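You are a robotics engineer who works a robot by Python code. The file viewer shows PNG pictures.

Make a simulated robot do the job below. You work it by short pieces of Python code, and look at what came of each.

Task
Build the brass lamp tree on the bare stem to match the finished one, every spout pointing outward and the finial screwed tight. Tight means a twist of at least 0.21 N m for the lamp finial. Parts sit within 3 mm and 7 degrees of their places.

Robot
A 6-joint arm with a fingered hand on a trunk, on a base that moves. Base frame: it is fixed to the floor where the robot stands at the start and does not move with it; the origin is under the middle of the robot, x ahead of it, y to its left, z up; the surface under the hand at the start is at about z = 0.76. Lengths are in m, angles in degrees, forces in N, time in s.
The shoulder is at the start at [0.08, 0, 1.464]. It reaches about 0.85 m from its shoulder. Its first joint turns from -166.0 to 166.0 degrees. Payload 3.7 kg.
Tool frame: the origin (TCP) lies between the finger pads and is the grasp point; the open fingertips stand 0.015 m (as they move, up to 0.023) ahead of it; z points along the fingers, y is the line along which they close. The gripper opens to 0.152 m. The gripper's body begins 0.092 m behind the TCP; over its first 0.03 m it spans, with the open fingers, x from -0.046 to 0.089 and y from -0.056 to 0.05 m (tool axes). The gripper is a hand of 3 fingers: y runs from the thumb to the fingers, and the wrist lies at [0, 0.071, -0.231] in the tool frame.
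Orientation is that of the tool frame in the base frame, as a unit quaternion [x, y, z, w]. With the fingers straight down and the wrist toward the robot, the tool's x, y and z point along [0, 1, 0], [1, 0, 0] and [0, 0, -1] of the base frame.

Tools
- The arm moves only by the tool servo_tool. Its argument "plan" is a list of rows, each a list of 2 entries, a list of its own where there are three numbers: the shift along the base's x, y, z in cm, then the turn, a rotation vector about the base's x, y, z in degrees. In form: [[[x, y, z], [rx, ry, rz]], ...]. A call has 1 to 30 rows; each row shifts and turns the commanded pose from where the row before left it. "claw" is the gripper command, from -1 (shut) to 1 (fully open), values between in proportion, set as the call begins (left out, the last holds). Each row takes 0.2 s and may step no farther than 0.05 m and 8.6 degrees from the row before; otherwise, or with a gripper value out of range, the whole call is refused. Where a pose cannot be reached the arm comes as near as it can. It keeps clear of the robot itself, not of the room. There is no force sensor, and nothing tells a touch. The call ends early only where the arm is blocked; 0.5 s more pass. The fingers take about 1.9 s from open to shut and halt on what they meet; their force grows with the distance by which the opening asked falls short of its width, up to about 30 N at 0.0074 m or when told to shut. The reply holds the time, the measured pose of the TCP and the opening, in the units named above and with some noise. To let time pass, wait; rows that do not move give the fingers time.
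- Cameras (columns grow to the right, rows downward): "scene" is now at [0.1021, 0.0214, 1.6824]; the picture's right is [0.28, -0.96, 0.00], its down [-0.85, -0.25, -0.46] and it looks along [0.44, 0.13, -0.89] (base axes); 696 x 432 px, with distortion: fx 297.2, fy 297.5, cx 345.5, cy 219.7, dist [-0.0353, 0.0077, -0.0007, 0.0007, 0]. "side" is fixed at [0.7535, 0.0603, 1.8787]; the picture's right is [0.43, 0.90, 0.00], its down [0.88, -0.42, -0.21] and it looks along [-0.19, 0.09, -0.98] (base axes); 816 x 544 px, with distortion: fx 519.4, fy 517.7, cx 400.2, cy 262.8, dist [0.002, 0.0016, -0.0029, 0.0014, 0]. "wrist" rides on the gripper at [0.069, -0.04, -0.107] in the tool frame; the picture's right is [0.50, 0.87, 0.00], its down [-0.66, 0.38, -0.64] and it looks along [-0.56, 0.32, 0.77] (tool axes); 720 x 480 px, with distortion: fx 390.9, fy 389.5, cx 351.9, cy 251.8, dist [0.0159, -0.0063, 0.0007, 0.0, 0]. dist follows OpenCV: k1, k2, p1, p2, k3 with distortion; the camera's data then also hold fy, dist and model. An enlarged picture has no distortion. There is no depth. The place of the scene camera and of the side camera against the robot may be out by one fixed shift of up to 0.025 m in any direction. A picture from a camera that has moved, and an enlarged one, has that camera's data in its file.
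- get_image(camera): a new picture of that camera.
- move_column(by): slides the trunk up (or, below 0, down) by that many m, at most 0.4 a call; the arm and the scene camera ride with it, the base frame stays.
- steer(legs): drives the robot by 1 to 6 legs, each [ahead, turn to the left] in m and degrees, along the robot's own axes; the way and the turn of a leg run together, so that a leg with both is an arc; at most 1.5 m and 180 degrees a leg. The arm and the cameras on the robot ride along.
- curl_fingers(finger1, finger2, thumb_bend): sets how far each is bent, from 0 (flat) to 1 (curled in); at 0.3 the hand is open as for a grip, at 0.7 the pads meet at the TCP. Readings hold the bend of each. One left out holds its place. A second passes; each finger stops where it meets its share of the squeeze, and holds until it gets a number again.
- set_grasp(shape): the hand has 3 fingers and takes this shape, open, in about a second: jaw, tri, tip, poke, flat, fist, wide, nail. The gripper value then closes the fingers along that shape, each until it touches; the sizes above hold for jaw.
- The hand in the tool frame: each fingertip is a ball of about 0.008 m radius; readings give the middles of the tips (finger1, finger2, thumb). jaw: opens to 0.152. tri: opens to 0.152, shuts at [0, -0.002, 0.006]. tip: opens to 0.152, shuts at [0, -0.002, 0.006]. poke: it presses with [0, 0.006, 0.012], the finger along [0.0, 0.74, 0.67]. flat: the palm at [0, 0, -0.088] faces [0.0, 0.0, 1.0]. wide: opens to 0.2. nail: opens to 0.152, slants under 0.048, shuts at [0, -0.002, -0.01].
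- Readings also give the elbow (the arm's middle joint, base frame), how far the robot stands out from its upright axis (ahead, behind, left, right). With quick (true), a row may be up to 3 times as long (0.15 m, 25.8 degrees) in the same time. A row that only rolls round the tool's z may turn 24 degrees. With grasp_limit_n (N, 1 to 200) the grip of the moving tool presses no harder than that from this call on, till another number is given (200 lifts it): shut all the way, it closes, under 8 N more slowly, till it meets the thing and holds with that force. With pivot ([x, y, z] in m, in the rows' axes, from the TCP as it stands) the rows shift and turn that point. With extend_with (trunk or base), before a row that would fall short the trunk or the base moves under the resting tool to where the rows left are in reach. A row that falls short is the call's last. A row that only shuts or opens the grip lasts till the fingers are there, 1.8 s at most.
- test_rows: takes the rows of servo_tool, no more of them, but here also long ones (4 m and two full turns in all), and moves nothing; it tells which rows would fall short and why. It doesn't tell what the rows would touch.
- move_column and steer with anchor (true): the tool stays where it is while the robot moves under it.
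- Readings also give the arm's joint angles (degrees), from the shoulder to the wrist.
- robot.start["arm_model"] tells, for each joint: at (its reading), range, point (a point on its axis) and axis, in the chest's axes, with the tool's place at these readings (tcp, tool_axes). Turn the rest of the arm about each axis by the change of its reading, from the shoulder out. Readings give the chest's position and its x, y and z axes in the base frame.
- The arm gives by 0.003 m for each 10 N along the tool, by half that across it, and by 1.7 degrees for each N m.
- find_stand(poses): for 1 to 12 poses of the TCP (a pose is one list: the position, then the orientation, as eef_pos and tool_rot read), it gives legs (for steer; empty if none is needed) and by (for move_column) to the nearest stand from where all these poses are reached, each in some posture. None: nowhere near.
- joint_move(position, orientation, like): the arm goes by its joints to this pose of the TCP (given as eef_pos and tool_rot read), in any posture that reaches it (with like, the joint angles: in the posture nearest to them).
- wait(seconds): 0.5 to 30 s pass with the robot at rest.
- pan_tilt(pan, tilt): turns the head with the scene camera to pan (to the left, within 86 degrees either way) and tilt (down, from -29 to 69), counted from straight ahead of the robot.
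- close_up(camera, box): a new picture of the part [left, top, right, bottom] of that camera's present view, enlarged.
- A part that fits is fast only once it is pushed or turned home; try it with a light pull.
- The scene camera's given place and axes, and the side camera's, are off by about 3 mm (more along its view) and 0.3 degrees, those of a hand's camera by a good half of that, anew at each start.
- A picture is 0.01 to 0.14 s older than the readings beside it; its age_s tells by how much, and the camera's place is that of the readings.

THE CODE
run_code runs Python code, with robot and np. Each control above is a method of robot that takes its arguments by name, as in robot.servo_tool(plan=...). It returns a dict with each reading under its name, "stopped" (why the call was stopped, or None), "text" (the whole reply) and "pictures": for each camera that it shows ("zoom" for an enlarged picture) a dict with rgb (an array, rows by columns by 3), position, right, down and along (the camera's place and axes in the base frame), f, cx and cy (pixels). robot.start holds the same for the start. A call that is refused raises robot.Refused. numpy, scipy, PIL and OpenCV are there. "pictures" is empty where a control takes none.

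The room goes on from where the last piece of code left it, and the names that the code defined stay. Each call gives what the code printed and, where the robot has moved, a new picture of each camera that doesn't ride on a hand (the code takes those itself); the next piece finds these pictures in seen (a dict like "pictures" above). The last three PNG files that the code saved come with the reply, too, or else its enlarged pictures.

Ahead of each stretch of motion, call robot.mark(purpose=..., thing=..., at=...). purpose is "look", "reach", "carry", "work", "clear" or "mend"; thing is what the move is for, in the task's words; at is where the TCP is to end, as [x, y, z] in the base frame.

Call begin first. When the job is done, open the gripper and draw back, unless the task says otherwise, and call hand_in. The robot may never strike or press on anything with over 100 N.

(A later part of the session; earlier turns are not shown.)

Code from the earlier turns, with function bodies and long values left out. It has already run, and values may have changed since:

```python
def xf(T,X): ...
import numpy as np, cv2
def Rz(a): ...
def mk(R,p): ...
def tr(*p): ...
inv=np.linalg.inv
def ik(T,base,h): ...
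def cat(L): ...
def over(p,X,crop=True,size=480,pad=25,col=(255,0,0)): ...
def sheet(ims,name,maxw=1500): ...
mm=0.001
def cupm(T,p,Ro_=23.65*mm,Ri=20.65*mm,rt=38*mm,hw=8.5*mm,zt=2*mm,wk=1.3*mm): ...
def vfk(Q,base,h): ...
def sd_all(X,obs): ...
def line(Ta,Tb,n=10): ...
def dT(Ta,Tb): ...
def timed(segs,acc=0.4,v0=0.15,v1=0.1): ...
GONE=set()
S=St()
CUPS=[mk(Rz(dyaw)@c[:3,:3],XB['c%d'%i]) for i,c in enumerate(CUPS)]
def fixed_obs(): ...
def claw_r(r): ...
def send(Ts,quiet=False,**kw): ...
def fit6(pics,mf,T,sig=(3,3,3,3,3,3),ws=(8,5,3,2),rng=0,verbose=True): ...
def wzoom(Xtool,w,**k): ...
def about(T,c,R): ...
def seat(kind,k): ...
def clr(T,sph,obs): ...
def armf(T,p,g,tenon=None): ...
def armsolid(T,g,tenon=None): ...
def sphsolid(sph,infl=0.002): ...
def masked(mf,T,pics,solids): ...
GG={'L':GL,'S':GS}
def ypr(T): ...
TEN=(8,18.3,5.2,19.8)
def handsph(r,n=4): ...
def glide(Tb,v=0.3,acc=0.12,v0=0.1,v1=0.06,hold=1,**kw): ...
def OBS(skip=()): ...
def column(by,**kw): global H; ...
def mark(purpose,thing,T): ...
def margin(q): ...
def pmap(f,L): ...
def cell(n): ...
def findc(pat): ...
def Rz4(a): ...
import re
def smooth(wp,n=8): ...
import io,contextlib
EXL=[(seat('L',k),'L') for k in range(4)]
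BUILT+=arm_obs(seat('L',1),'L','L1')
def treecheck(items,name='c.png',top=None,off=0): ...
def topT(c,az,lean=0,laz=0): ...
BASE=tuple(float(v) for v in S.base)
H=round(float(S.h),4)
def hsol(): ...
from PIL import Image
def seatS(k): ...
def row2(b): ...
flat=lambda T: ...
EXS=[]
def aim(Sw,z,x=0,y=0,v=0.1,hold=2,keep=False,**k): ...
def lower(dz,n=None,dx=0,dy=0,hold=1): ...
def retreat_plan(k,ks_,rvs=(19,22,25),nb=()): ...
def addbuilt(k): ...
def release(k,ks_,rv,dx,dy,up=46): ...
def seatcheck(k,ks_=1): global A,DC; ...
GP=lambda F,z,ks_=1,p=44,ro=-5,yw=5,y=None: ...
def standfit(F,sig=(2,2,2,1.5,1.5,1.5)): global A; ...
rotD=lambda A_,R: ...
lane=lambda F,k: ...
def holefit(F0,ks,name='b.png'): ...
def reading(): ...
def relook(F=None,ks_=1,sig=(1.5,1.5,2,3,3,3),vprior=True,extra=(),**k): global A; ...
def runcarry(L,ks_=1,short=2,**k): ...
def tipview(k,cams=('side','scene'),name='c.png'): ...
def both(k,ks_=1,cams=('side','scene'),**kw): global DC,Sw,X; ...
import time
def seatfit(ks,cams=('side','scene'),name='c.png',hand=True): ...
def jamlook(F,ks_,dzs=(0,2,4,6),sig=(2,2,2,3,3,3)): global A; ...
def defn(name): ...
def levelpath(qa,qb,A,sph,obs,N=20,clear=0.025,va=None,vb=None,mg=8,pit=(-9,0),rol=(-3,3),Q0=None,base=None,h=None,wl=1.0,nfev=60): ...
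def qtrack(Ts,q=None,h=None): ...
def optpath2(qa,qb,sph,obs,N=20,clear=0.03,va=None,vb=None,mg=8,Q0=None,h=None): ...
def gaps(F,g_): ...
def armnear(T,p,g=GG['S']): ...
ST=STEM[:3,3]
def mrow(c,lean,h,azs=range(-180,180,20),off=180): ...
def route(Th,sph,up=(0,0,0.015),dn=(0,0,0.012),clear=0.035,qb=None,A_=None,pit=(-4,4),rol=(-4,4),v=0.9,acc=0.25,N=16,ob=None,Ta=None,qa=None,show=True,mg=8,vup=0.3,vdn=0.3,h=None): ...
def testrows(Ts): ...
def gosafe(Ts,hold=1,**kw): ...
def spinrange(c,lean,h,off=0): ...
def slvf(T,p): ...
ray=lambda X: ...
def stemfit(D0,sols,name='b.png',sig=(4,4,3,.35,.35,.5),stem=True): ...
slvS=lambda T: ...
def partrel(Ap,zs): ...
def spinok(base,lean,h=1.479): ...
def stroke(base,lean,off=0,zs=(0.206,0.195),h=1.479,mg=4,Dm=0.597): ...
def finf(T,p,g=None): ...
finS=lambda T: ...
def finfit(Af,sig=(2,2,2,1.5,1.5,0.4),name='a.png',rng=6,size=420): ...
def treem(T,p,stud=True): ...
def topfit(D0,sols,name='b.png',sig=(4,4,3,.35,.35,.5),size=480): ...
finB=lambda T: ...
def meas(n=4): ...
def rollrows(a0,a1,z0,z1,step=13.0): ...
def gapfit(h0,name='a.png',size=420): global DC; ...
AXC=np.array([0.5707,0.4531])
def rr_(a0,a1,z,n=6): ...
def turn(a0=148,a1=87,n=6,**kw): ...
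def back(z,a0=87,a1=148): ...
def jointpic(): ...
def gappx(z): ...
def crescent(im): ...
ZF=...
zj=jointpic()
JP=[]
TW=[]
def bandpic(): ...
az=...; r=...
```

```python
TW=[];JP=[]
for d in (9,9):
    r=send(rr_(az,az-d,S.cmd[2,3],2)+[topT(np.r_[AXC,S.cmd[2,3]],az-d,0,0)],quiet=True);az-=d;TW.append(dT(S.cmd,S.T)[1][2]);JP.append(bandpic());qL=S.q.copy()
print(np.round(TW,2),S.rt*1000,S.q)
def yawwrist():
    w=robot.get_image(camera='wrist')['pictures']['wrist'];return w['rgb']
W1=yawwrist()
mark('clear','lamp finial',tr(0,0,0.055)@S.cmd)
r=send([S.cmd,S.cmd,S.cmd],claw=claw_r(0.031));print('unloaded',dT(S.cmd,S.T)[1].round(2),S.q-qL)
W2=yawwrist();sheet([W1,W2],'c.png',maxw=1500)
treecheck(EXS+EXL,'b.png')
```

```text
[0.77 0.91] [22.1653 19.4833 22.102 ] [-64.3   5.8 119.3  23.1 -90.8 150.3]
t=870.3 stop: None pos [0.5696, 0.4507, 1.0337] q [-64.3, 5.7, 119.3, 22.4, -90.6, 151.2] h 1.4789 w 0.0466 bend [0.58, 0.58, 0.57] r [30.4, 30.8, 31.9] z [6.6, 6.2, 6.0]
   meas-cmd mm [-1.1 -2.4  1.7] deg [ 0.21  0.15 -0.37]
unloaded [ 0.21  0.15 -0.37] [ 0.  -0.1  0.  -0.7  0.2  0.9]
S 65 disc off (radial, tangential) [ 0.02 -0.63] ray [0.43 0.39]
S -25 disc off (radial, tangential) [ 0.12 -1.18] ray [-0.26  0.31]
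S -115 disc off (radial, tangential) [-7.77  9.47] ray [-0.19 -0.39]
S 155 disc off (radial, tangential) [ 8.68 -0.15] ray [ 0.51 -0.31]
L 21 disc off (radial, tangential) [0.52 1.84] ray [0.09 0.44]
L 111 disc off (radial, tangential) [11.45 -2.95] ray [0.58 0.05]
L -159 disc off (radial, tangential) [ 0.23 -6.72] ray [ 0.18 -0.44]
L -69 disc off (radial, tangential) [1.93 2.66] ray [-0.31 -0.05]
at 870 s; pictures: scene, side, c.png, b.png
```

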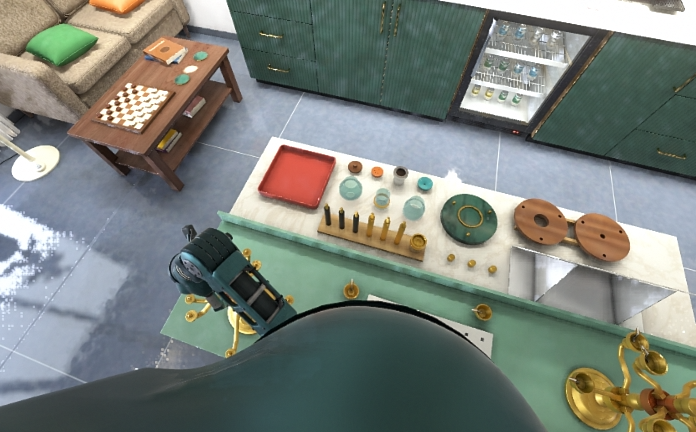

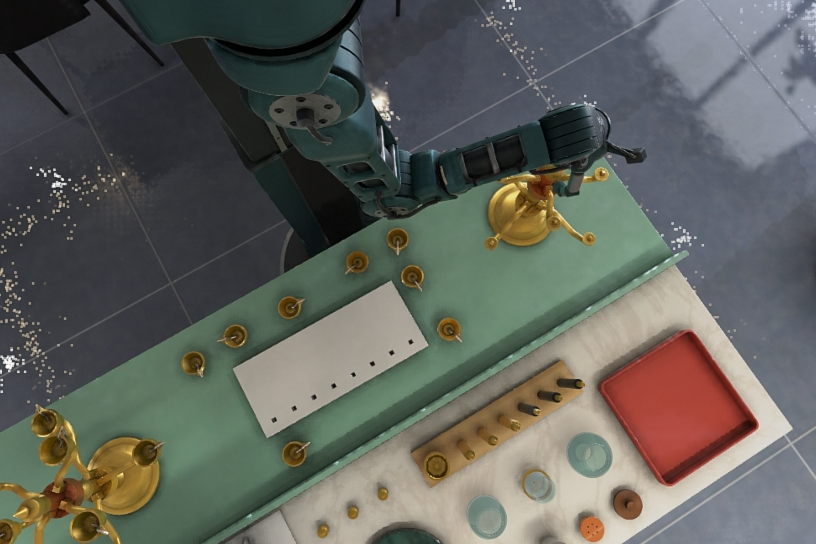

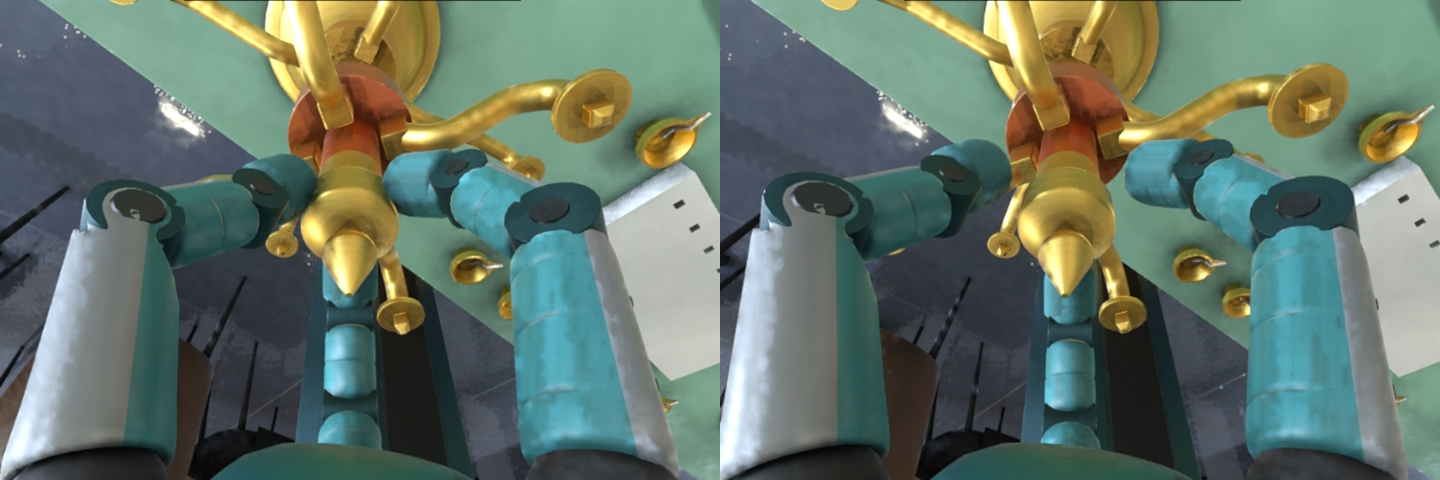

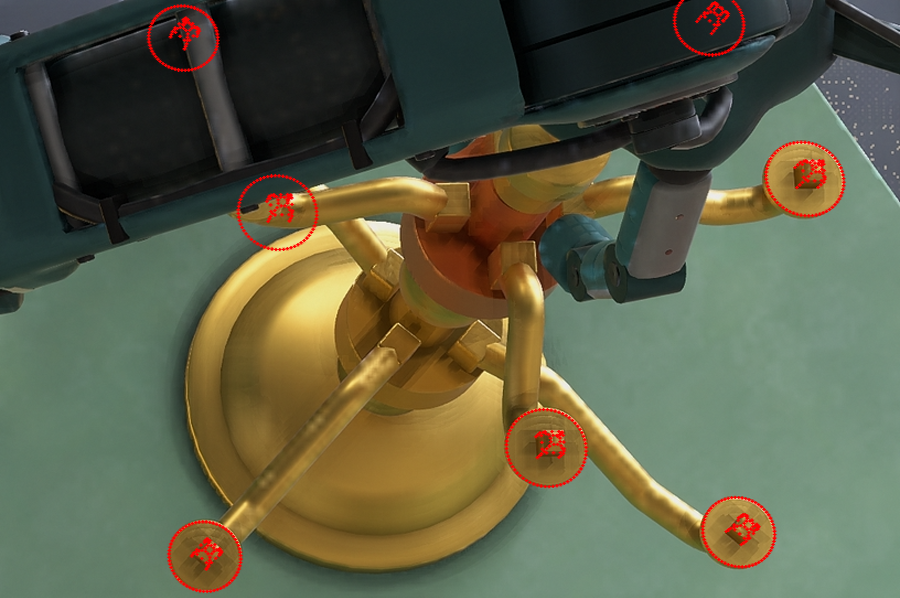

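```python
BUILT.append(('finial','c',ST[:2].copy(),0.016,ST[2]+0.165,ST[2]+0.203));BUILT.append(('fintip','c',ST[:2].copy(),0.008,ST[2]+0.2,ST[2]+0.2296))
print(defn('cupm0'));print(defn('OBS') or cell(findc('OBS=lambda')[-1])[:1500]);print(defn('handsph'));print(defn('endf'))
SEATS=[('L',k,seat('L',k)) for k in range(4)]+[('S',k,seatS(k)) for k in range(4)]
CH=0.0312
def cupseat(j):
    kd,k,T=SEATS[j];g=GG[kd];return T@tr(g[0]*mm,0,g[1]*mm+CH)
print([(j,(cupseat(j)[:3,3]*1000).round(0).tolist(),round(ypr(cupseat(j))[0])) for j in range(8)])
AZS=np.arange(-180,180,5)
def mtab(a):
    c,h,zs=a;o=[]
    for az in AZS:
        m_=99;q0=None
        for dz in zs:
            s_,D_=ik(topT(c+[0.002,0.002,0.0015+dz],az,0,0),BASE,h);s_=[q for q in s_ if q[4]<0 and q[2]>0] if len(s_) else []
            if not s_ or D_>0.599: m_=-99;q0=np.zeros(6);break
            q=max(s_,key=margin) if q0 is None else min(s_,key=lambda q:np.abs(q-q0).sum());m_=min(m_,margin(q));q0=q
        o.append(np.r_[m_,q0])
    return np.array(o)
jobs=[(CUPS[i][:3,3].copy(),h,(0,0.04)) for h in (1.479,1.40) for i in range(8)]+[(cupseat(j)[:3,3].copy(),1.479,(0,0.03)) for j in range(8)]
R_=pmap(mtab,jobs);PK={1.479:R_[:8],1.40:R_[8:16]};PL=R_[16:]
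def rngs(t,m=6):
    o=[];a=None
    for az,v in zip(list(AZS)+[180],list(t[:,0])+[-99]):
        if v>=m and a is None: a=az
        if v<m and a is not None: o.append((int(a),int(az-5)));a=None
    return o
for i in range(8): print('c',i,round(ypr(CUPS[i])[0]),rngs(PK[1.479][i]),rngs(PK[1.40][i]))
for j in range(8): print('seat',j,rngs(PL[j]))
```

```text
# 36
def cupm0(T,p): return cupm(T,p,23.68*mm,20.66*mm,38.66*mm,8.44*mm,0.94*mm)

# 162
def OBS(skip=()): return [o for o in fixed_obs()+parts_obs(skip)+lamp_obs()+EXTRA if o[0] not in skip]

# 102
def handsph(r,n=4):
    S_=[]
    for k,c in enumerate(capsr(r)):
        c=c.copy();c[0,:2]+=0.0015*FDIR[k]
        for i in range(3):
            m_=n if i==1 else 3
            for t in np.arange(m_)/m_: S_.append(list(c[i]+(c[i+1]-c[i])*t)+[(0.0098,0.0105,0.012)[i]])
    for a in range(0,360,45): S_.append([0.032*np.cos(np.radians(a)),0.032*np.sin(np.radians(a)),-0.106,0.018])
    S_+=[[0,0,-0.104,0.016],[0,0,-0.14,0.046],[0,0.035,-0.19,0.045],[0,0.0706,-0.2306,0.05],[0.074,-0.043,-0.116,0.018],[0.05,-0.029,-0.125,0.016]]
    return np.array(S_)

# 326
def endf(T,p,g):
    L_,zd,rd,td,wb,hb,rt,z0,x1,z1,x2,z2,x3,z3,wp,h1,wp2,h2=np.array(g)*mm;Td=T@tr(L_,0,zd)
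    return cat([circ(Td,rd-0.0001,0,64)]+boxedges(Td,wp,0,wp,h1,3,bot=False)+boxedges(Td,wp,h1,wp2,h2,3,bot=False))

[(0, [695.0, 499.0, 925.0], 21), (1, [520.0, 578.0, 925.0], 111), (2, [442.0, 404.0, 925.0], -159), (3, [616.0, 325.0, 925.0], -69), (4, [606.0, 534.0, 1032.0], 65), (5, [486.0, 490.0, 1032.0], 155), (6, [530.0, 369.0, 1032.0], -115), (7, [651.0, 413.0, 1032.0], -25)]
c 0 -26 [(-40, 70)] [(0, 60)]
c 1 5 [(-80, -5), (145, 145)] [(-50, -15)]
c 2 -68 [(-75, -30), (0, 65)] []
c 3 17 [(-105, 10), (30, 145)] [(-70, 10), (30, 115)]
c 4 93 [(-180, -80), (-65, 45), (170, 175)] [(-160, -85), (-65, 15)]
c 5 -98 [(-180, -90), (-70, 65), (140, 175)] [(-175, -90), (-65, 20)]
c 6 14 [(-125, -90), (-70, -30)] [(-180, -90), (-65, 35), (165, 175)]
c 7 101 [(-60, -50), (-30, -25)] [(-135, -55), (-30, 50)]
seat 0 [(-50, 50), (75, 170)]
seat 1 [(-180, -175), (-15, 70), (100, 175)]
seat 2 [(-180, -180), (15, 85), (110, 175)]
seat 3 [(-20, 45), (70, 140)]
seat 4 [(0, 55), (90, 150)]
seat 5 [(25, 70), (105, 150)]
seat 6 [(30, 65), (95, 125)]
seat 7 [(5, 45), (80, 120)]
at 870 s; pictures: none, as the robot has not moved
```

```python
from scipy.optimize import linear_sum_assignment
def cupobs(T,name):
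    p=T[:3,3];return [(name,'c',p[:2].copy(),0.024,p[2]-0.031,p[2]),(name+'s','k',xf(T,[0.022,0,-0.001])[0],xf(T,[0.037,0,0.002])[0],0.005)]
sp38=handsph(0.038);obA=OBS()
def clrtab(a):
    kind,i=a;o=[]
    if kind=='p': c=CUPS[i][:3,3];ob=[o_ for o_ in obA if o_[0] not in('c%d'%i,'sp%d'%i,'table')]
    else:
        c=cupseat(i)[:3,3];nm='%s%d'%SEATS[i][:2];ob=[o_ for o_ in obA if o_[0] not in(nm+'d',nm+'p')]+[o_ for j in range(8) if j!=i and (j<4 or i>=4) for o_ in cupobs(cupseat(j),'C%d'%j)]
    for az in AZS: o.append(min(clr(topT(c+[0.002,0.002,0.0015+dz],az,0,0),sp38,ob)[0] for dz in (0,0.02,0.04)))
    return np.array(o)
R_=pmap(clrtab,[('p',i) for i in range(8)]+[('s',j) for j in range(8)]);CP,CS=R_[:8],R_[8:]
ia=lambda az:int(np.round((az+180)/5))%72
OPT={};C=np.full((8,8),1e3)
for i in range(8):
    for j in range(8):
        L_=[]
        for d0 in (60,180,300):
            for e in (-15,-10,-5,0,5,10,15):
                a=ypr(CUPS[i])[0]+d0+e;b=ypr(cupseat(j))[0]+d0+e;pl=PL[j][ia(b)]
                for h in (1.479,1.40):
                    pk=PK[h][i][ia(a)];m_=min(pk[0],pl[0]);cl=min(CP[i][ia(a)],CS[j][ia(b)])
                    if m_<7 or cl<7: continue
                    dq=np.abs(pk[1:]-pl[1:]);cost=(dq[0]+dq[3]+1.5*dq[5])/100+0.15*max(0,14-m_)+0.1*max(0,16-cl)+0.006*e*e+(1.2 if d0==60 else 0)+(1.0 if h<1.45 else 0)+(1.0 if abs(pk[1])>100 else 0)
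                    L_.append((cost,d0+e,h,int(pk[0]),int(pl[0]),int(CP[i][ia(a)]),int(CS[j][ia(b)]),pk[1:].round().astype(int).tolist(),pl[1:].round().astype(int).tolist()))
        if L_: L_.sort();OPT[i,j]=L_;C[i,j]=L_[0][0]
print(np.where(C>99,-1,C).round(1))
ri,cj=linear_sum_assignment(C)
for i,j in sorted(zip(ri,cj),key=lambda a:a[1]): print('cup',i,'seat',j,OPT[i,j][0] if (i,j) in OPT else None)
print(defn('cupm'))
```

```text
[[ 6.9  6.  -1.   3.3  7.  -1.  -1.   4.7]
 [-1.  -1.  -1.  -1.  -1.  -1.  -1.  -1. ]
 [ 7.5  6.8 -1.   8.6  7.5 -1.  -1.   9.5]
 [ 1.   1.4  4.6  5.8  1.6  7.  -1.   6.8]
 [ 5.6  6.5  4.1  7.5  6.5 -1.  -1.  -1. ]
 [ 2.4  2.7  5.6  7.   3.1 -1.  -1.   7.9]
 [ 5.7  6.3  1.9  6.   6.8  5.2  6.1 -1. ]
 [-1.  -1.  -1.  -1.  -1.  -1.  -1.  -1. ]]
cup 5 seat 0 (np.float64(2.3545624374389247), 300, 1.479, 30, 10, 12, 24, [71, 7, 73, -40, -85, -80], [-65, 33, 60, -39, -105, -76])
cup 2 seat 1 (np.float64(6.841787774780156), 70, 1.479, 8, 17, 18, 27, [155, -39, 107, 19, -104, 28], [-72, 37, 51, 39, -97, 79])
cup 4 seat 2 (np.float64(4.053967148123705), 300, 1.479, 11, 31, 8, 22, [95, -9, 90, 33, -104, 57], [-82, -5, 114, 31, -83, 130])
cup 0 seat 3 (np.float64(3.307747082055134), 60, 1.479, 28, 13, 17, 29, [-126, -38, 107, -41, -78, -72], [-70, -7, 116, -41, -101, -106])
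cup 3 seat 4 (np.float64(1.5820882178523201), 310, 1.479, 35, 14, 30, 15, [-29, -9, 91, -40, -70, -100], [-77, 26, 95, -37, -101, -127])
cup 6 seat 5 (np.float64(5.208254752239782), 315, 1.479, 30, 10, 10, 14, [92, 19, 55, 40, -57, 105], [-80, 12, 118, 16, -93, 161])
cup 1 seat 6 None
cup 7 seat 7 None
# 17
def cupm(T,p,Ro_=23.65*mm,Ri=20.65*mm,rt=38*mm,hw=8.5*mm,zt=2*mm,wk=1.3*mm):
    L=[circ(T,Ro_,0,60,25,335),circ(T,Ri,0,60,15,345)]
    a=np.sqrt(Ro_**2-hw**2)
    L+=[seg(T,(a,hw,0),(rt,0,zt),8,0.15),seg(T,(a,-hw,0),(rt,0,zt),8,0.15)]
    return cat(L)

at 870 s; pictures: none, as the robot has not moved
```

```python
sp35=handsph(0.036)
_fo=fixed_obs() 
def OBS2(skip=()):
    ob=OBS(skip);b=[o for o in ob if o[0]=='back'][0];ob=[o for o in ob if o[0]!='back']
    return ob+[('back','b',b[2],np.array([0.29,0.75,0.085])),('candles','b',b[2]@tr(-0.02,0.2,0),np.array([0.29,0.22,0.19]))]
obA=OBS2();names=[o[0] for o in obA]
def clrfull(i):
    c=CUPS[i][:3,3];o=[]
    for az in AZS:
        d=np.min([(sd_all(xf(topT(c+[0.002,0.002,0.0015+dz],az,0,0),sp35[:,:3]),obA)-sp35[:,3:4]).min(0) for dz in (0,0.02,0.04)],0)*1000;o.append(d)
    return np.array(o)
CF=pmap(clrfull,list(range(8)))
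def pclr(i,a,gone):
    k_=[n for n,nm in enumerate(names) if nm!='table' and nm not in ['c%d'%g for g in list(gone)+[i]]+['sp%d'%g for g in list(gone)+[i]]];d=CF[i][ia(a)][k_];return d.min(),names[k_[d.argmin()]]
for i in (1,7,4,2):
    for d0 in (60,180,300):
        print('c',i,d0,[(int(PK[1.479][i][ia(ypr(CUPS[i])[0]+d0+e)][0]),int(PK[1.40][i][ia(ypr(CUPS[i])[0]+d0+e)][0]),)+tuple(map(lambda v:int(v) if not isinstance(v,str) else v,pclr(i,ypr(CUPS[i])[0]+d0+e,()))) for e in (-20,-10,0,10,20)])
for j in range(8): print('seat',j,[[ (int(PL[j][ia(ypr(cupseat(j))[0]+d0+e)][0]),int(CS[j][ia(ypr(cupseat(j))[0]+d0+e)])) for e in (-20,-10,0,10,20)] for d0 in (60,180,300)])
```

```text
c 1 60 [(-42, -56, -1, 'rack'), (-39, -52, 0, 'rack'), (-35, -47, -1, 'sp0'), (-30, -41, -1, 'sp0'), (-24, -35, 4, 'sp0')]
c 1 180 [(0, -14, -1, 'rack'), (-1, -17, 0, 'rack'), (-3, -19, 2, 'rack'), (-4, -21, 4, 'sp0'), (-5, -22, 8, 'sp0')]
c 1 300 [(9, -4, 0, 'rack'), (13, 0, 1, 'rack'), (18, 5, -1, 'sp0'), (23, 11, -1, 'sp0'), (29, 17, 4, 'sp0')]
c 7 60 [(-99, -99, -7, 'lip'), (-99, -99, -4, 'lip'), (-99, -99, -9, 'easel'), (-99, -99, -13, 'easel'), (-99, -99, -14, 'easel')]
c 7 180 [(-99, 39, -7, 'lip'), (-99, 45, -4, 'lip'), (-99, 42, 0, 'lip'), (-99, 30, 4, 'lip'), (26, 17, 4, 'rack')]
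c 7 300 [(-99, 37, -1, 'lip'), (-99, 32, 0, 'lip'), (-99, 27, 3, 'lip'), (-99, 22, 3, 'easel'), (-99, -99, 3, 'easel')]
c 4 60 [(-3, -20, 3, 'rack'), (-1, -17, 4, 'rack'), (1, -13, 6, 'rack'), (5, -9, 10, 'rack'), (9, -5, 15, 'rack')]
c 4 180 [(43, 27, 3, 'rack'), (39, 26, 4, 'rack'), (20, 14, 6, 'rack'), (-2, -3, 10, 'rack'), (10, 6, 15, 'rack')]
c 4 300 [(21, 8, 5, 'rack'), (15, 2, 7, 'rack'), (11, -3, 10, 'rack'), (6, -7, 14, 'rack'), (3, -12, 18, 'rack')]
c 2 60 [(8, -5, 15, 'c0'), (-6, -6, 15, 'c0'), (-6, -6, 17, 'c0'), (8, -2, 20, 'rack'), (11, -1, 20, 'rack')]
c 2 180 [(3, -11, 19, 'rack'), (2, -13, 16, 'rack'), (1, -14, 14, 'rack'), (0, -14, 13, 'rack'), (0, -15, 13, 'rack')]
c 2 300 [(-30, -41, 15, 'c0'), (-32, -43, 15, 'c0'), (-34, -46, 14, 'rack'), (-37, -49, 13, 'rack'), (-37, -50, 13, 'rack')]
seat 0 [[(-5, 18), (1, 27), (14, 33), (26, 30), (37, 23)], [(4, 18), (1, 25), (-99, 25), (-99, 18), (-99, 16)], [(2, 16), (6, 18), (10, 24), (14, 30), (19, 23)]]
seat 1 [[(31, 22), (26, 28), (22, 32), (17, 27), (-99, 19)], [(-99, 21), (-99, 27), (-99, 24), (-99, 17), (-99, 16)], [(36, 16), (41, 17), (35, 24), (24, 27), (11, 19)]]
seat 2 [[(-22, 19), (-25, 25), (-27, 28), (-28, 25), (-29, 19)], [(0, 18), (4, 24), (10, 22), (16, 16), (23, 16)], [(20, 16), (31, 16), (31, 22), (25, 25), (19, 19)]]
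seat 3 [[(1, 16), (7, 23), (13, 29), (20, 29), (26, 23)], [(24, 15), (25, 22), (26, 23), (19, 17), (13, 15)], [(-27, 16), (-29, 17), (-31, 22), (-31, 29), (-31, 23)]]
seat 4 [[(21, 20), (21, 14), (17, 12), (13, 15), (8, 20)], [(-25, 20), (-28, 13), (-29, 10), (-29, 13), (-29, 21)], [(0, 20), (4, 14), (9, 12), (14, 15), (18, 20)]]
seat 5 [[(-14, 16), (-19, 11), (-24, 9), (-29, 12), (-33, 18)], [(-28, 16), (-23, 9), (-18, 7), (-13, 11), (-8, 19)], [(5, 16), (-3, 11), (-2, 9), (6, 12), (15, 18)]]
seat 6 [[(-47, 16), (-42, 10), (-37, 7), (-32, 9), (-27, 14)], [(8, 17), (7, 9), (6, 6), (-3, 8), (-3, 15)], [(-11, 16), (-17, 10), (-22, 7), (-27, 9), (-32, 14)]]
seat 7 [[(11, 20), (15, 14), (16, 10), (7, 12), (-1, 17)], [(0, 21), (-5, 13), (-10, 9), (-15, 11), (-20, 17)], [(-43, 20), (-41, 14), (-37, 10), (-32, 12), (-28, 17)]]
at 870 s; pictures: none, as the robot has not moved
```

```python
import itertools,functools
@functools.lru_cache(None)
def options(i,j,gone):
    L_=[]
    for d0 in (60,180,300):
        for e in (-20,-15,-10,-5,0,5,10,15,20):
            a=ypr(CUPS[i])[0]+d0+e;b=ypr(cupseat(j))[0]+d0+e;pl=PL[j][ia(b)];cp,nm=pclr(i,a,gone)
            for h in (1.479,1.40):
                pk=PK[h][i][ia(a)];m_=min(pk[0],pl[0]);cs=CS[j][ia(b)]
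                if m_<6 or cp<2.5 or cs<6: continue
                dq=np.abs(pk[1:]-pl[1:]);cost=(dq[0]+dq[3]+1.5*dq[5])/100+0.15*max(0,12-m_)+0.3*max(0,9-cp)+0.1*max(0,14-cs)+0.003*e*e+(1.2 if d0==60 else 0)+(1.0 if h<1.45 else 0)+(1.5 if abs(pk[1])>110 else 0)
                L_.append((round(cost,2),d0+e,h,int(pk[0]),int(pl[0]),int(cp),nm,int(cs),pk[1:].round().astype(int).tolist(),pl[1:].round().astype(int).tolist()))
    return sorted(L_)
@functools.lru_cache(None)
def solve(gone,used):
    if len(gone)==8: return 0,()
    bst=(1e3,());js=[j for j in (range(4) if len(used)<4 else range(4,8)) if j not in used]
    for j in js:
        for i in range(8):
            if i in gone: continue
            o=options(i,j,gone)
            if not o: continue
            c,rest=solve(tuple(sorted(gone+(i,))),tuple(sorted(used+(j,))))
            if c+o[0][0]<bst[0]: bst=(c+o[0][0],((i,j,o[0]),)+rest)
    return bst
t0=time.time();c,PLAN=solve((),());print(c,time.time()-t0)
for p_ in PLAN: print(p_)
```

```text
27.97 75.54793739318848
(3, 1, (np.float64(1.36), 300, 1.479, 37, 35, 24, 'rack', 24, [-30, -8, 89, -41, -77, -92], [-86, 23, 77, -27, -69, -136]))
(7, 2, (np.float64(4.11), 305, 1.4, 25, 28, 5, 'easel', 26, [56, 29, 56, 40, -90, 82], [-81, -4, 113, 33, -86, 126]))
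(0, 3, (np.float64(3.78), 60, 1.479, 28, 13, 18, 'c2', 29, [-126, -38, 107, -41, -78, -72], [-70, -7, 116, -41, -101, -106]))
(1, 0, (np.float64(0.91), 310, 1.479, 23, 14, 8, 'rack', 30, [-57, -25, 102, -38, -91, -68], [-66, 30, 64, -40, -100, -85]))
(6, 5, (np.float64(3.64), 315, 1.479, 30, 10, 10, 'sp5', 14, [92, 19, 55, 40, -57, 105], [-80, 12, 118, 16, -93, 161]))
(5, 4, (np.float64(2.24), 305, 1.479, 33, 12, 11, 'rack', 13, [71, 5, 74, -41, -82, -84], [-77, 27, 93, -39, -103, -123]))
(4, 6, (np.float64(4.11), 180, 1.479, 20, 6, 6, 'rack', 6, [72, -25, 102, -19, -40, -151], [-80, -6, 140, -13, -96, -166]))
(2, 7, (np.float64(7.82), 40, 1.479, 8, 11, 26, 'rack', 20, [-149, -41, 107, 3, -107, 5], [-66, 10, 120, -33, -103, -140]))
at 870 s; pictures: none, as the robot has not moved
```

```python
PLAN={i:(j,o[1],o[2]) for i,j,o in PLAN};OBS0=OBS
def OBS(skip=()):
    ob=OBS0(skip);b=[o for o in ob if o[0]=='back'][0];ob=[o for o in ob if o[0]!='back']
    return ob+[('back','b',b[2],np.array([0.29,0.75,0.085])),('candles','b',b[2]@tr(-0.02,0.2,0),np.array([0.29,0.22,0.19]))]
CG=np.array([23.9,20.85,38.8,8.45,0.94,-7.0])
def cupf(T,p,g=None):
    g=(CG if g is None else g)*mm;c=xf(inv(T),p['position'])[0];a=np.degrees(np.arctan2(c[1],c[0]))
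    return cat([cupm(T,p,*g[:5])])
BOXC=[[-27,-27,0],[27,27,0],[-27,27,0],[27,-27,0],[42,0,3],[0,0,-30]]
def cupfit(Ac,sig=(3,3,2,0.4,0.4,3),name='a.png',size=400,starts=((0,0,0),),rng=12):
    w=robot.get_image(camera='wrist')['pictures']['wrist'];zz=[wzoom(xf(Ac,np.array(BOXC)*mm),w)];S.zz=zz;res=[]
    for d in starts:
        A1=Ac@tr(d[0]*mm,d[1]*mm,0)@Rz4(d[2]);b=io.StringIO()
        with contextlib.redirect_stdout(b):
            for it in range(2): mf=masked(cupf,A1,zz,[hsol()]);A1,sd=fit6(zz,mf,A1,sig=sig,rng=rng if it==0 else 0,ws=(10,6,3,2) if it==0 else (3,2),verbose=it==1)
        n=re.findall(r'(\d+)/(\d+) med ([\d.]+)',b.getvalue())[0];res.append((int(n[0])/int(n[1])-0.1*float(n[2]),A1,sd,mf,n))
    res.sort(key=lambda a:-a[0]);S.ok,A1,S.sd,mf,n=res[0];S.im=over(zz[0],mf(A1,zz[0])[0],crop=False,size=size)
    if name: sheet([S.im],name)
    print('  cup ok %.2f'%S.ok,n,'in tool',(A1[:3,3]*1000).round(2),'world tilt',np.degrees((S.cmd@A1)[:2,2]).round(1),'yaw %.1f'%ypr(S.cmd@A1)[0],'sd',S.sd.round(2));return A1
RO=0.0355
def cupT(c,az): return topT(np.array(c)+[0,0,0.006-0.0045],az,0,0)
def reachcup(i,up=(0,0,0.012),Ta=None,plan_only=False,hov=0.035,**kw):
    j,dl,h=PLAN[i];c=CUPS[i][:3,3]+[0.0025,0.0025,-0.001];TB=cupT(c,ypr(CUPS[i])[0]+dl);Th=tr(0,0,hov+H-h)@TB
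    s_=[q for q in ik(Th,BASE,H)[0] if q[4]<0];qb=max(s_,key=margin)
    Ts,ok=route(Th,handsph(RO),up=up,qb=qb,N=18,**kw);print(ok,[T[:3,3].round(2).tolist() for T in Ts[::5]])
    if not ok or plan_only: return None
    mark('reach','cup',TB)
    if not gosafe(Ts,hold=2 if H-h<0.01 else 0,claw=claw_r(RO),grasp_limit_n=12): return None
    if H-h>0.01: column(h-H)
    return cupfit(inv(S.cmd)@tr(0.0025,0.0025,0.001)@CUPS[i],starts=((0,0,0),(0,0,4),(0,0,-4),(2,0,0),(-2,0,0),(0,2,0),(0,-2,0)))
Ac=reachcup(3,up=(0,0,0.05),vup=0.45)
print(((S.cmd@Ac)[:3,3]-CUPS[3][:3,3])*1000)
```

```text
cost 34.2 rows 35 len 0.51 margin 8 jump 12 q5 -107.0 -75.0 clr ends 8 21 inner 18 fintip zmax 1.107 tilt 0 qb [-30.  -7.  87. -41. -75. -92.]
True [[0.57, 0.45, 1.03], [0.6, 0.43, 1.11], [0.68, 0.31, 1.01], [0.71, 0.25, 0.94], [0.72, 0.22, 0.89], [0.73, 0.2, 0.87], [0.73, 0.19, 0.85], [0.73, 0.19, 0.83]]
t=878.4 stop: None pos [0.7301, 0.1853, 0.8279] q [-29.9, -8.2, 88.7, -40.8, -75.6, -92.2] h 1.4789 w 0.0549 bend [0.56, 0.56, 0.55] r [35.7, 35.7, 36.6] z [6.0, 5.8, 6.7]
   meas-cmd mm [-2.2 -3.3  2.7] deg [-0.06 -0.15 -0.29]
  cup ok 0.96 ('133', '136', '0.15') in tool [-0.43  0.64 38.2 ] world tilt [0.2 0.1] yaw 16.9 sd [0.05 0.08 0.18 0.2  0.19 0.16]
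[ 2.3252  3.2518 -2.7015]
at 878 s; pictures: scene, side, a.png
```

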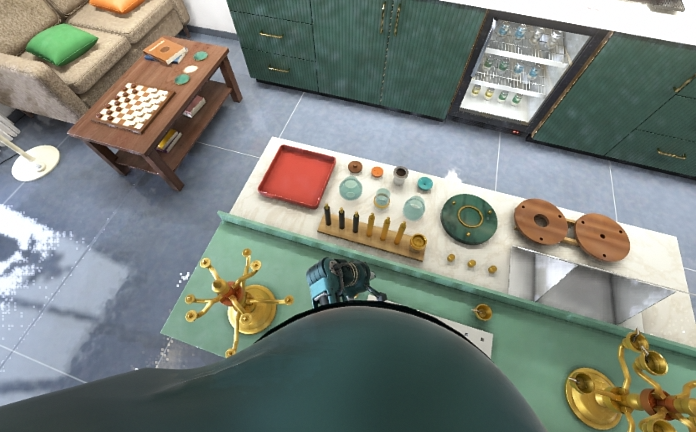

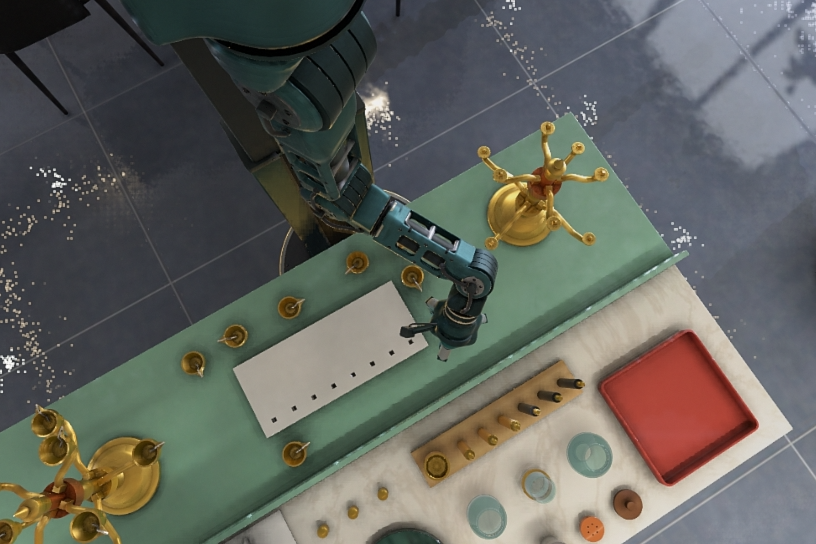

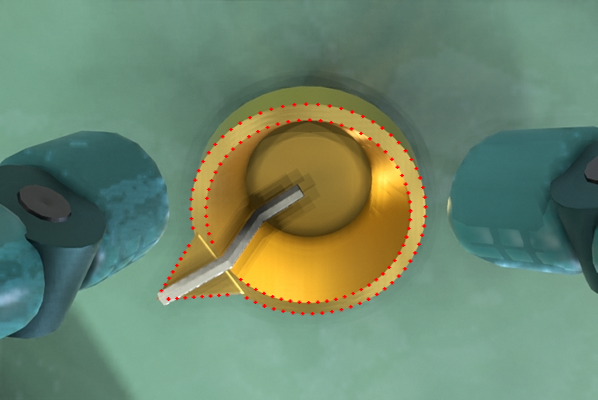

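```python
def pickcup(i,Ac,lift=0.025):
    j,dl,h=PLAN[i];W=S.cmd@Ac;TB=cupT(W[:3,3],ypr(W)[0]+dl)
    Ts=timed([(smooth([S.cmd,tr(0,0,0.016)@TB,TB],6),0.3)],acc=0.08,v0=0.08,v1=0.05)
    if not gosafe(Ts,hold=1): return None
    Ac=cupfit(inv(S.cmd)@W,sig=(2,2,2,0.4,0.4,1));dv=Ac[:3,3]*1000-[0,0,1.5]
    if S.ok<0.6 or np.abs(dv).max()>4: print('off',dv);return None
    T1=S.cmd@tr(*(dv*mm*0.8)) if np.abs(dv).max()>1.3 else S.cmd;Ac=inv(T1)@S.cmd@Ac
    send([S.cmd,T1,T1] if T1 is not S.cmd else [S.cmd,T1],quiet=True,**({} if T1 is not S.cmd else dict(claw=-1)))
    if S.rt.mean()>0.033: send([S.cmd,S.cmd],quiet=True,claw=-1)
    print('  r',(S.rt*1000).round(1))
    if not 0.026<S.rt.mean()<0.033: return None
    GONE.add('c%d'%i);mark('carry','cup',cupT(cupseat(j)[:3,3],ypr(cupseat(j))[0]+dl))
    if h<1.45: column(1.479-H)
    else: glide(tr(0,0,lift)@S.cmd,v=0.3,acc=0.08,v0=0.06,v1=0.1,hold=0)
    return cupfit(Ac,sig=(2,2,2,2,2,2))
Ac=pickcup(3,Ac);print([o[0] for o in OBS() if o[0][:2] in('sp','c3')])
```

```text
t=879.7 stop: None pos [0.7311, 0.1855, 0.7911] q [-30.1, -5.8, 77.9, -42.6, -69.0, -86.5] h 1.4789 w 0.0549 bend [0.56, 0.56, 0.55] r [35.7, 35.7, 36.6] z [6.0, 5.8, 6.7]
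   meas-cmd mm [-1.  -3.8  2.6] deg [-0.06 -0.15 -0.23]
  cup ok 0.92 ('128', '136', '0.18') in tool [-0.08 -0.26  2.82] world tilt [ 0.1 -0. ] yaw 16.6 sd [0.05 0.08 0.14 0.16 0.16 0.16]
  r [28.4 29.1 28.1]
t=882.5 stop: None pos [0.7288, 0.1874, 0.8152] q [-30.3, -7.5, 85.1, -41.4, -73.2, -90.3] h 1.4789 w 0.043 bend [0.6, 0.59, 0.59] r [28.4, 29.3, 28.1] z [4.6, 5.1, 5.6]
   meas-cmd mm [-3.5 -1.8  2.8] deg [-0.01 -0.26 -0.13]
  cup ok 0.94 ('124', '130', '0.16') in tool [-0.09  0.17  0.41] world tilt [0.4 0. ] yaw 16.2 sd [0.05 0.09 0.15 0.17 0.17 0.17]
['sp0', 'sp1', 'sp2', 'sp4', 'sp5', 'sp6', 'sp7']
at 883 s; pictures: scene, side, a.png
```

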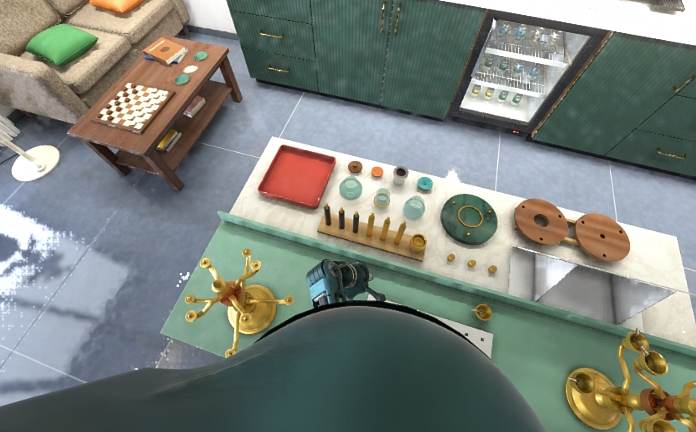

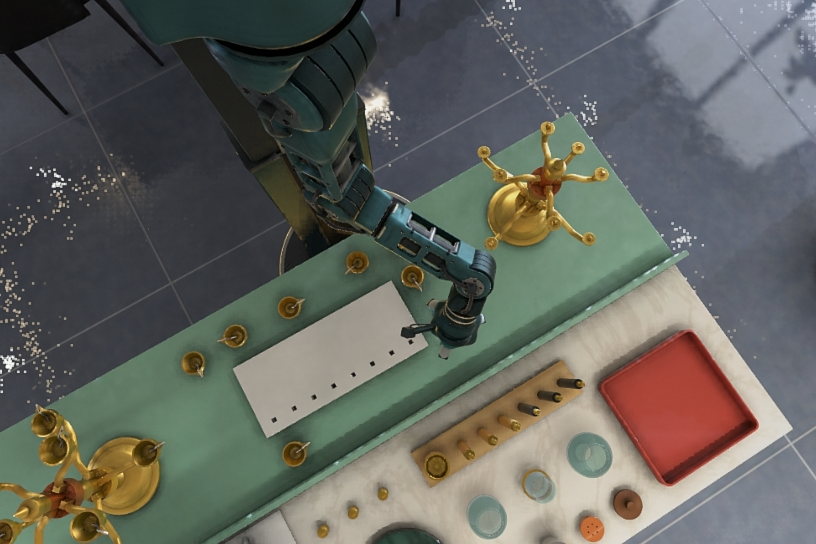

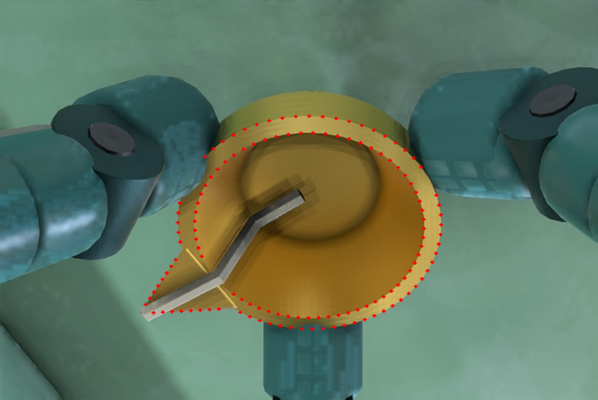

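```python
def cupsph(Ac): return np.r_[np.c_[xf(Ac,[[0.015*np.cos(a),0.015*np.sin(a),-0.006] for a in np.arange(6)*np.pi/3]),np.full(6,0.011)],np.c_[xf(Ac,[[0,0,-0.02],[0.033,0,0]]),[0.014,0.008]]]
def cupsol(Ac): return [sphsolid(np.r_[np.c_[xf(Ac,[[0.0195*np.cos(a),0.0195*np.sin(a),-0.0035] for a in np.arange(24)*np.pi/12]),np.full(24,0.0056)],np.c_[xf(Ac,[[0,0,-0.006],[0,0,-0.021],[0.027,0,-0.001],[0.033,0,0],[0.038,0,0.002]]),[0.02,0.0135,0.0075,0.005,0.0035]]],0.0)]
CAMD=np.array([0.069,-0.04,0])/np.hypot(0.069,0.04)
def pegm(kd):
    g=GG[kd]
    def m(Td,p):
        T=Td@tr(-g[0]*mm,0,-g[1]*mm);X_,D_=armf(T,p,g,TEN)[:2];x_=np.round(xf(inv(T),X_)[:,0],5);k_=x_>(0.03017 if kd=='L' else 0.02017);return X_[k_],D_[k_]
    return m
def pegfit(Pw,kd,Ac,sig=(3,3,2,0.6,0.6,2),starts=((0,0),(2,0),(-2,0),(0,2),(0,-2)),name='b.png',size=400,rng=14):
    """disc-top frame of a seat in command space"""
    g=GG[kd];w=robot.get_image(camera='wrist')['pictures']['wrist'];T0=inv(S.cmd)@Pw
    zz=[wzoom(xf(T0,np.array([[-.016,-.016,0],[.016,.016,0],[-.016,.016,0],[.016,-.016,0],[0,0,.012],[-.045,0,-.025]])),w)];res=[];m0=pegm(kd)
    for d in starts:
        T1=T0@tr(d[0]*mm,d[1]*mm,0);b=io.StringIO()
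        try:
            with contextlib.redirect_stdout(b):
                for it in range(2):
                    mf=masked(m0,T1,zz,[hsol(),armsolid(T1@tr(-g[0]*mm,0,-g[1]*mm),g,TEN)]+(cupsol(Ac) if Ac is not None else []));T1,sd=fit6(zz,mf,T1,sig=sig,rng=rng if it==0 else 0,ws=(10,6,3,2) if it==0 else (3,2),verbose=it==1)
        except Exception as e: continue
        n=re.findall(r'(\d+)/(\d+) med ([\d.]+)',b.getvalue())[0];res.append((int(n[0])/int(n[1])-0.1*float(n[2]),T1,sd,mf,n))
    res.sort(key=lambda a:-a[0]);S.okp,T1,sd,mf,n=res[0];S.imp=over(zz[0],mf(T1,zz[0])[0],crop=False,size=size)
    if name: sheet([S.imp],name)
    W=S.cmd@T1;print('  peg ok',[round(r[0],2) for r in res],n,'moved',((W[:3,3]-Pw[:3,3])*1000).round(2),'ypr',ypr(W),'sd',sd.round(2));return W
def cuprel(Pw,Ac):
    X=inv(Pw)@S.cmd@Ac;f=xf(X,[0,0,-CH])[0]*1000;print('  foot on disc',f.round(2),'ypr',ypr(X));return f
def pegT0(j):
    kd,k,T=SEATS[j];g=GG[kd];P_=T@tr(g[0]*mm,0,g[1]*mm)
    return about(P_,ST,Rz(HY[kd]))
HY={'L':1.2,'S':-0.5}
def carrycup(i,Ac,up=(0,0,0.012),**kw):
    j,dl,h=PLAN[i];Pw=tr(0.0025,0.0025,-0.002)@pegT0(j);Tc=flat(Pw)@tr(0,0,CH+0.019)@inv(Ac);Th=Tc@tr(*(-0.016*CAMD))
    sph=np.r_[handsph(0.031),cupsph(Ac)];s_=[q for q in ik(Th,BASE,H)[0] if q[4]<0];qb=max(s_,key=margin)
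    Ts,ok=route(Th,sph,up=up,dn=(0,0,0.01),qb=qb,A_=Ac,pit=(-7,7),rol=(-7,7),N=18,v=0.8,mg=5,**kw);print(ok,[T[:3,3].round(2).tolist() for T in Ts[::5]])
    if not ok or not gosafe(Ts,hold=2): return None,Ac
    Ac=cupfit(Ac,sig=(2,2,2,2,2,2),name=None);Pw=tr(-dT(S.cmd,S.T)[0])@pegT0(j);Pw=pegfit(Pw,SEATS[j][0],Ac,name=None);sheet([S.im,S.imp],'a.png',maxw=1300);cuprel(Pw,Ac);return Pw,Ac
Pw,Ac=carrycup(3,Ac)
```

```text
cost 586.8 rows 24 len 0.59 margin 13 jump 6 q5 -81.0 -63.0 clr ends 20 8 inner -11 S0t1 zmax 0.967 tilt 8 qb [ -88.   23.   74.  -27.  -66. -135.]
False [[0.73, 0.19, 0.81], [0.75, 0.28, 0.88], [0.73, 0.4, 0.93], [0.69, 0.47, 0.95], [0.56, 0.56, 0.96]]
at 883 s; pictures: none, as the robot has not moved
```

```python
def bestpath(qa,qb,sph,ob,A_,pit,rol,kw,bumps):
    N=kw['N'];h=kw['h']
    def one(bv):
        Q0=qa+(qb-qa)*np.linspace(0,1,N+1)[:,None]
        if np.any(bv):
            for i in range(1,N):
                Pp,R=vfk(Q0[i],BASE,h)[:2]
                for f_ in (1,0.7,0.4):
                    sol=ik(mk(R[0],Pp[0]+f_*np.array(bv)*np.sin(np.pi*(i/N)**bv_pow)),BASE,h)[0]
                    if len(sol): Q0[i]=min(sol,key=lambda q:np.abs(q-Q0[i]).sum());break
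        b=io.StringIO()
        with contextlib.redirect_stdout(b): Q=optpath2(qa,qb,sph,ob,Q0=Q0,**kw) if A_ is None else levelpath(qa,qb,A_,sph,ob,pit=pit,rol=rol,Q0=Q0,**kw)
        return float(b.getvalue().split()[-1]),Q
    bv_pow=1.3 if vfk(qb,BASE,h)[0][0][1]>vfk(qa,BASE,h)[0][0][1] else 0.77
    res=pmap(one,bumps);print('costs',[r[0] for r in res]);return min(res,key=lambda r:r[0])[1]
BUMPS=[(0,0,0),(0,0,0.12),(0,0,0.22),(0.1,0.06,0.06)]
t_=defn('route').replace("with contextlib.redirect_stdout(b): Q=optpath2(qa,qb,sph,ob,**kw) if A_ is None else levelpath(qa,qb,A_,sph,ob,pit=pit,rol=rol,**kw)","Q=bestpath(qa,qb,sph,ob,A_,pit,rol,kw,BUMPS)");assert 'bestpath' in t_;exec(t_)
t0=time.time(); Pw,Ac=carrycup(3,Ac); print(time.time()-t0)
```

```text
costs [586.8, 24.6, 24.6, 25.3]
 rows 21 len 0.69 margin 12 jump 7 q5 -103.0 -66.0 clr ends 20 8 inner 33 S0p zmax 1.080 tilt 4 qb [ -88.   23.   74.  -27.  -66. -135.]
True [[0.73, 0.19, 0.81], [0.74, 0.27, 0.92], [0.71, 0.42, 1.04], [0.59, 0.55, 1.08], [0.5, 0.58, 0.95]]
t=887.6 stop: None pos [0.5011, 0.5776, 0.9444] q [-87.9, 22.0, 75.4, -27.1, -67.2, -134.9] h 1.4789 w 0.0436 bend [0.6, 0.6, 0.59] r [28.4, 29.3, 28.5] z [4.6, 5.1, 4.1]
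   meas-cmd mm [-3.5 -4.2  1.5] deg [ 0.06  0.28 -0.51]
  cup ok 0.91 ('122', '131', '0.17') in tool [-0.23 -0.17  0.26] world tilt [-0.3 -0.3] yaw 111.8 sd [0.05 0.08 0.14 0.16 0.17 0.16]
  peg ok [0.87, 0.87, 0.87, 0.87, 0.72] ('151', '168', '0.28') moved [ 0.89 -0.36 -1.27] ypr [112.2   0.8  -0.1] sd [0.05 0.07 0.2  0.15 0.23 0.11]
  foot on disc [ 7.46 15.69 20.09] ypr [-0.4 -0.9 -0.3]
78.63817572593689
at 888 s; pictures: scene, side, a.png
```

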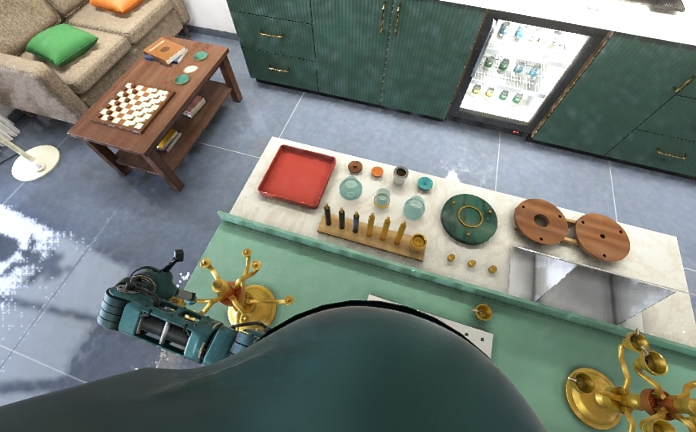

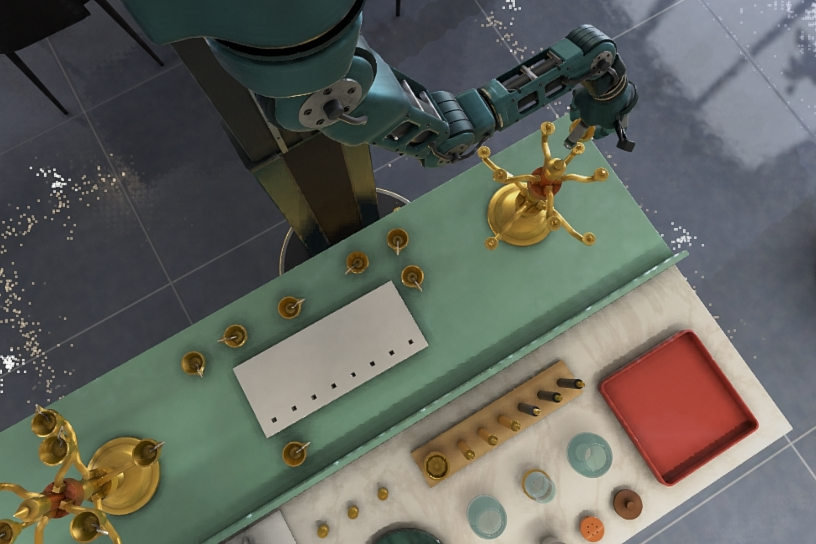

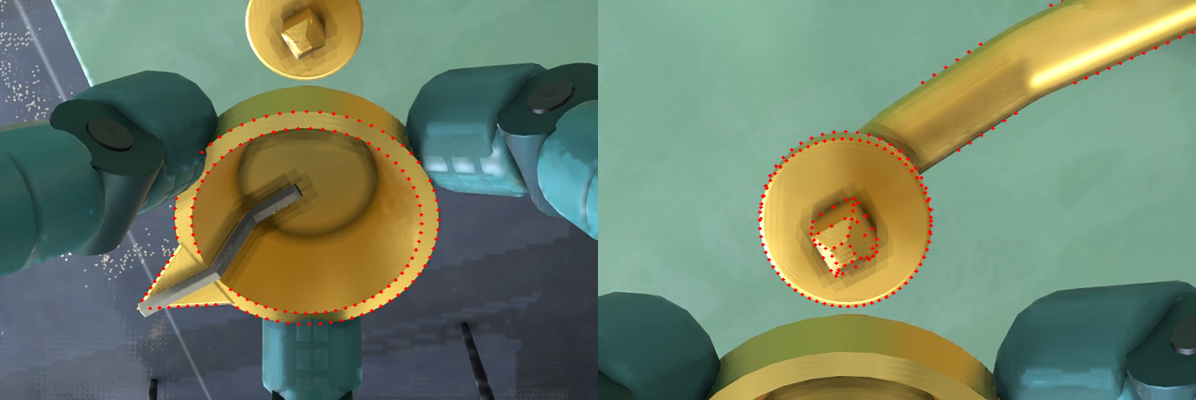

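```python
def overpeg(i,Pw,Ac,z=12.5):
    j=PLAN[i][0];T=Pw@tr(0,0,CH+z*mm)@inv(Ac);Tm=tr(0,0,0.002)@line(S.cmd,T,4)[2]
    if not gosafe(timed([(smooth([S.cmd,Tm,T],5),0.16)],acc=0.06,v0=0.06,v1=0.04),hold=1): return None
    Pw=pegfit(Pw,SEATS[j][0],Ac,sig=(2,2,0.7,0.15,0.15,0.3),starts=((0,0),(1.5,0),(-1.5,0),(0,1.5),(0,-1.5)),name='b.png',rng=8);return Pw,cuprel(Pw,Ac)
Pw,f=overpeg(3,Pw,Ac)
```

```text
t=889.1 stop: None pos [0.5201, 0.5786, 0.9396] q [-85.6, 22.7, 73.3, -26.0, -65.4, -137.5] h 1.4789 w 0.0435 bend [0.6, 0.6, 0.59] r [28.4, 28.4, 28.5] z [4.6, 6.4, 4.1]
   meas-cmd mm [-1.8 -2.7  4.2] deg [ 0.06 -0.05 -0.31]
  peg ok [0.8, 0.8, 0.78, 0.67, 0.63] ('71', '84', '0.41') moved [-1.16 -0.87 -1.99] ypr [111.9   0.7   0.2] sd [0.11 0.19 0.49 0.12 0.15 0.1 ]
  foot on disc [ 0.36 -1.35 14.5 ] ypr [ 0.3  0.  -0.2]
at 889 s; pictures: scene, side, b.png
```

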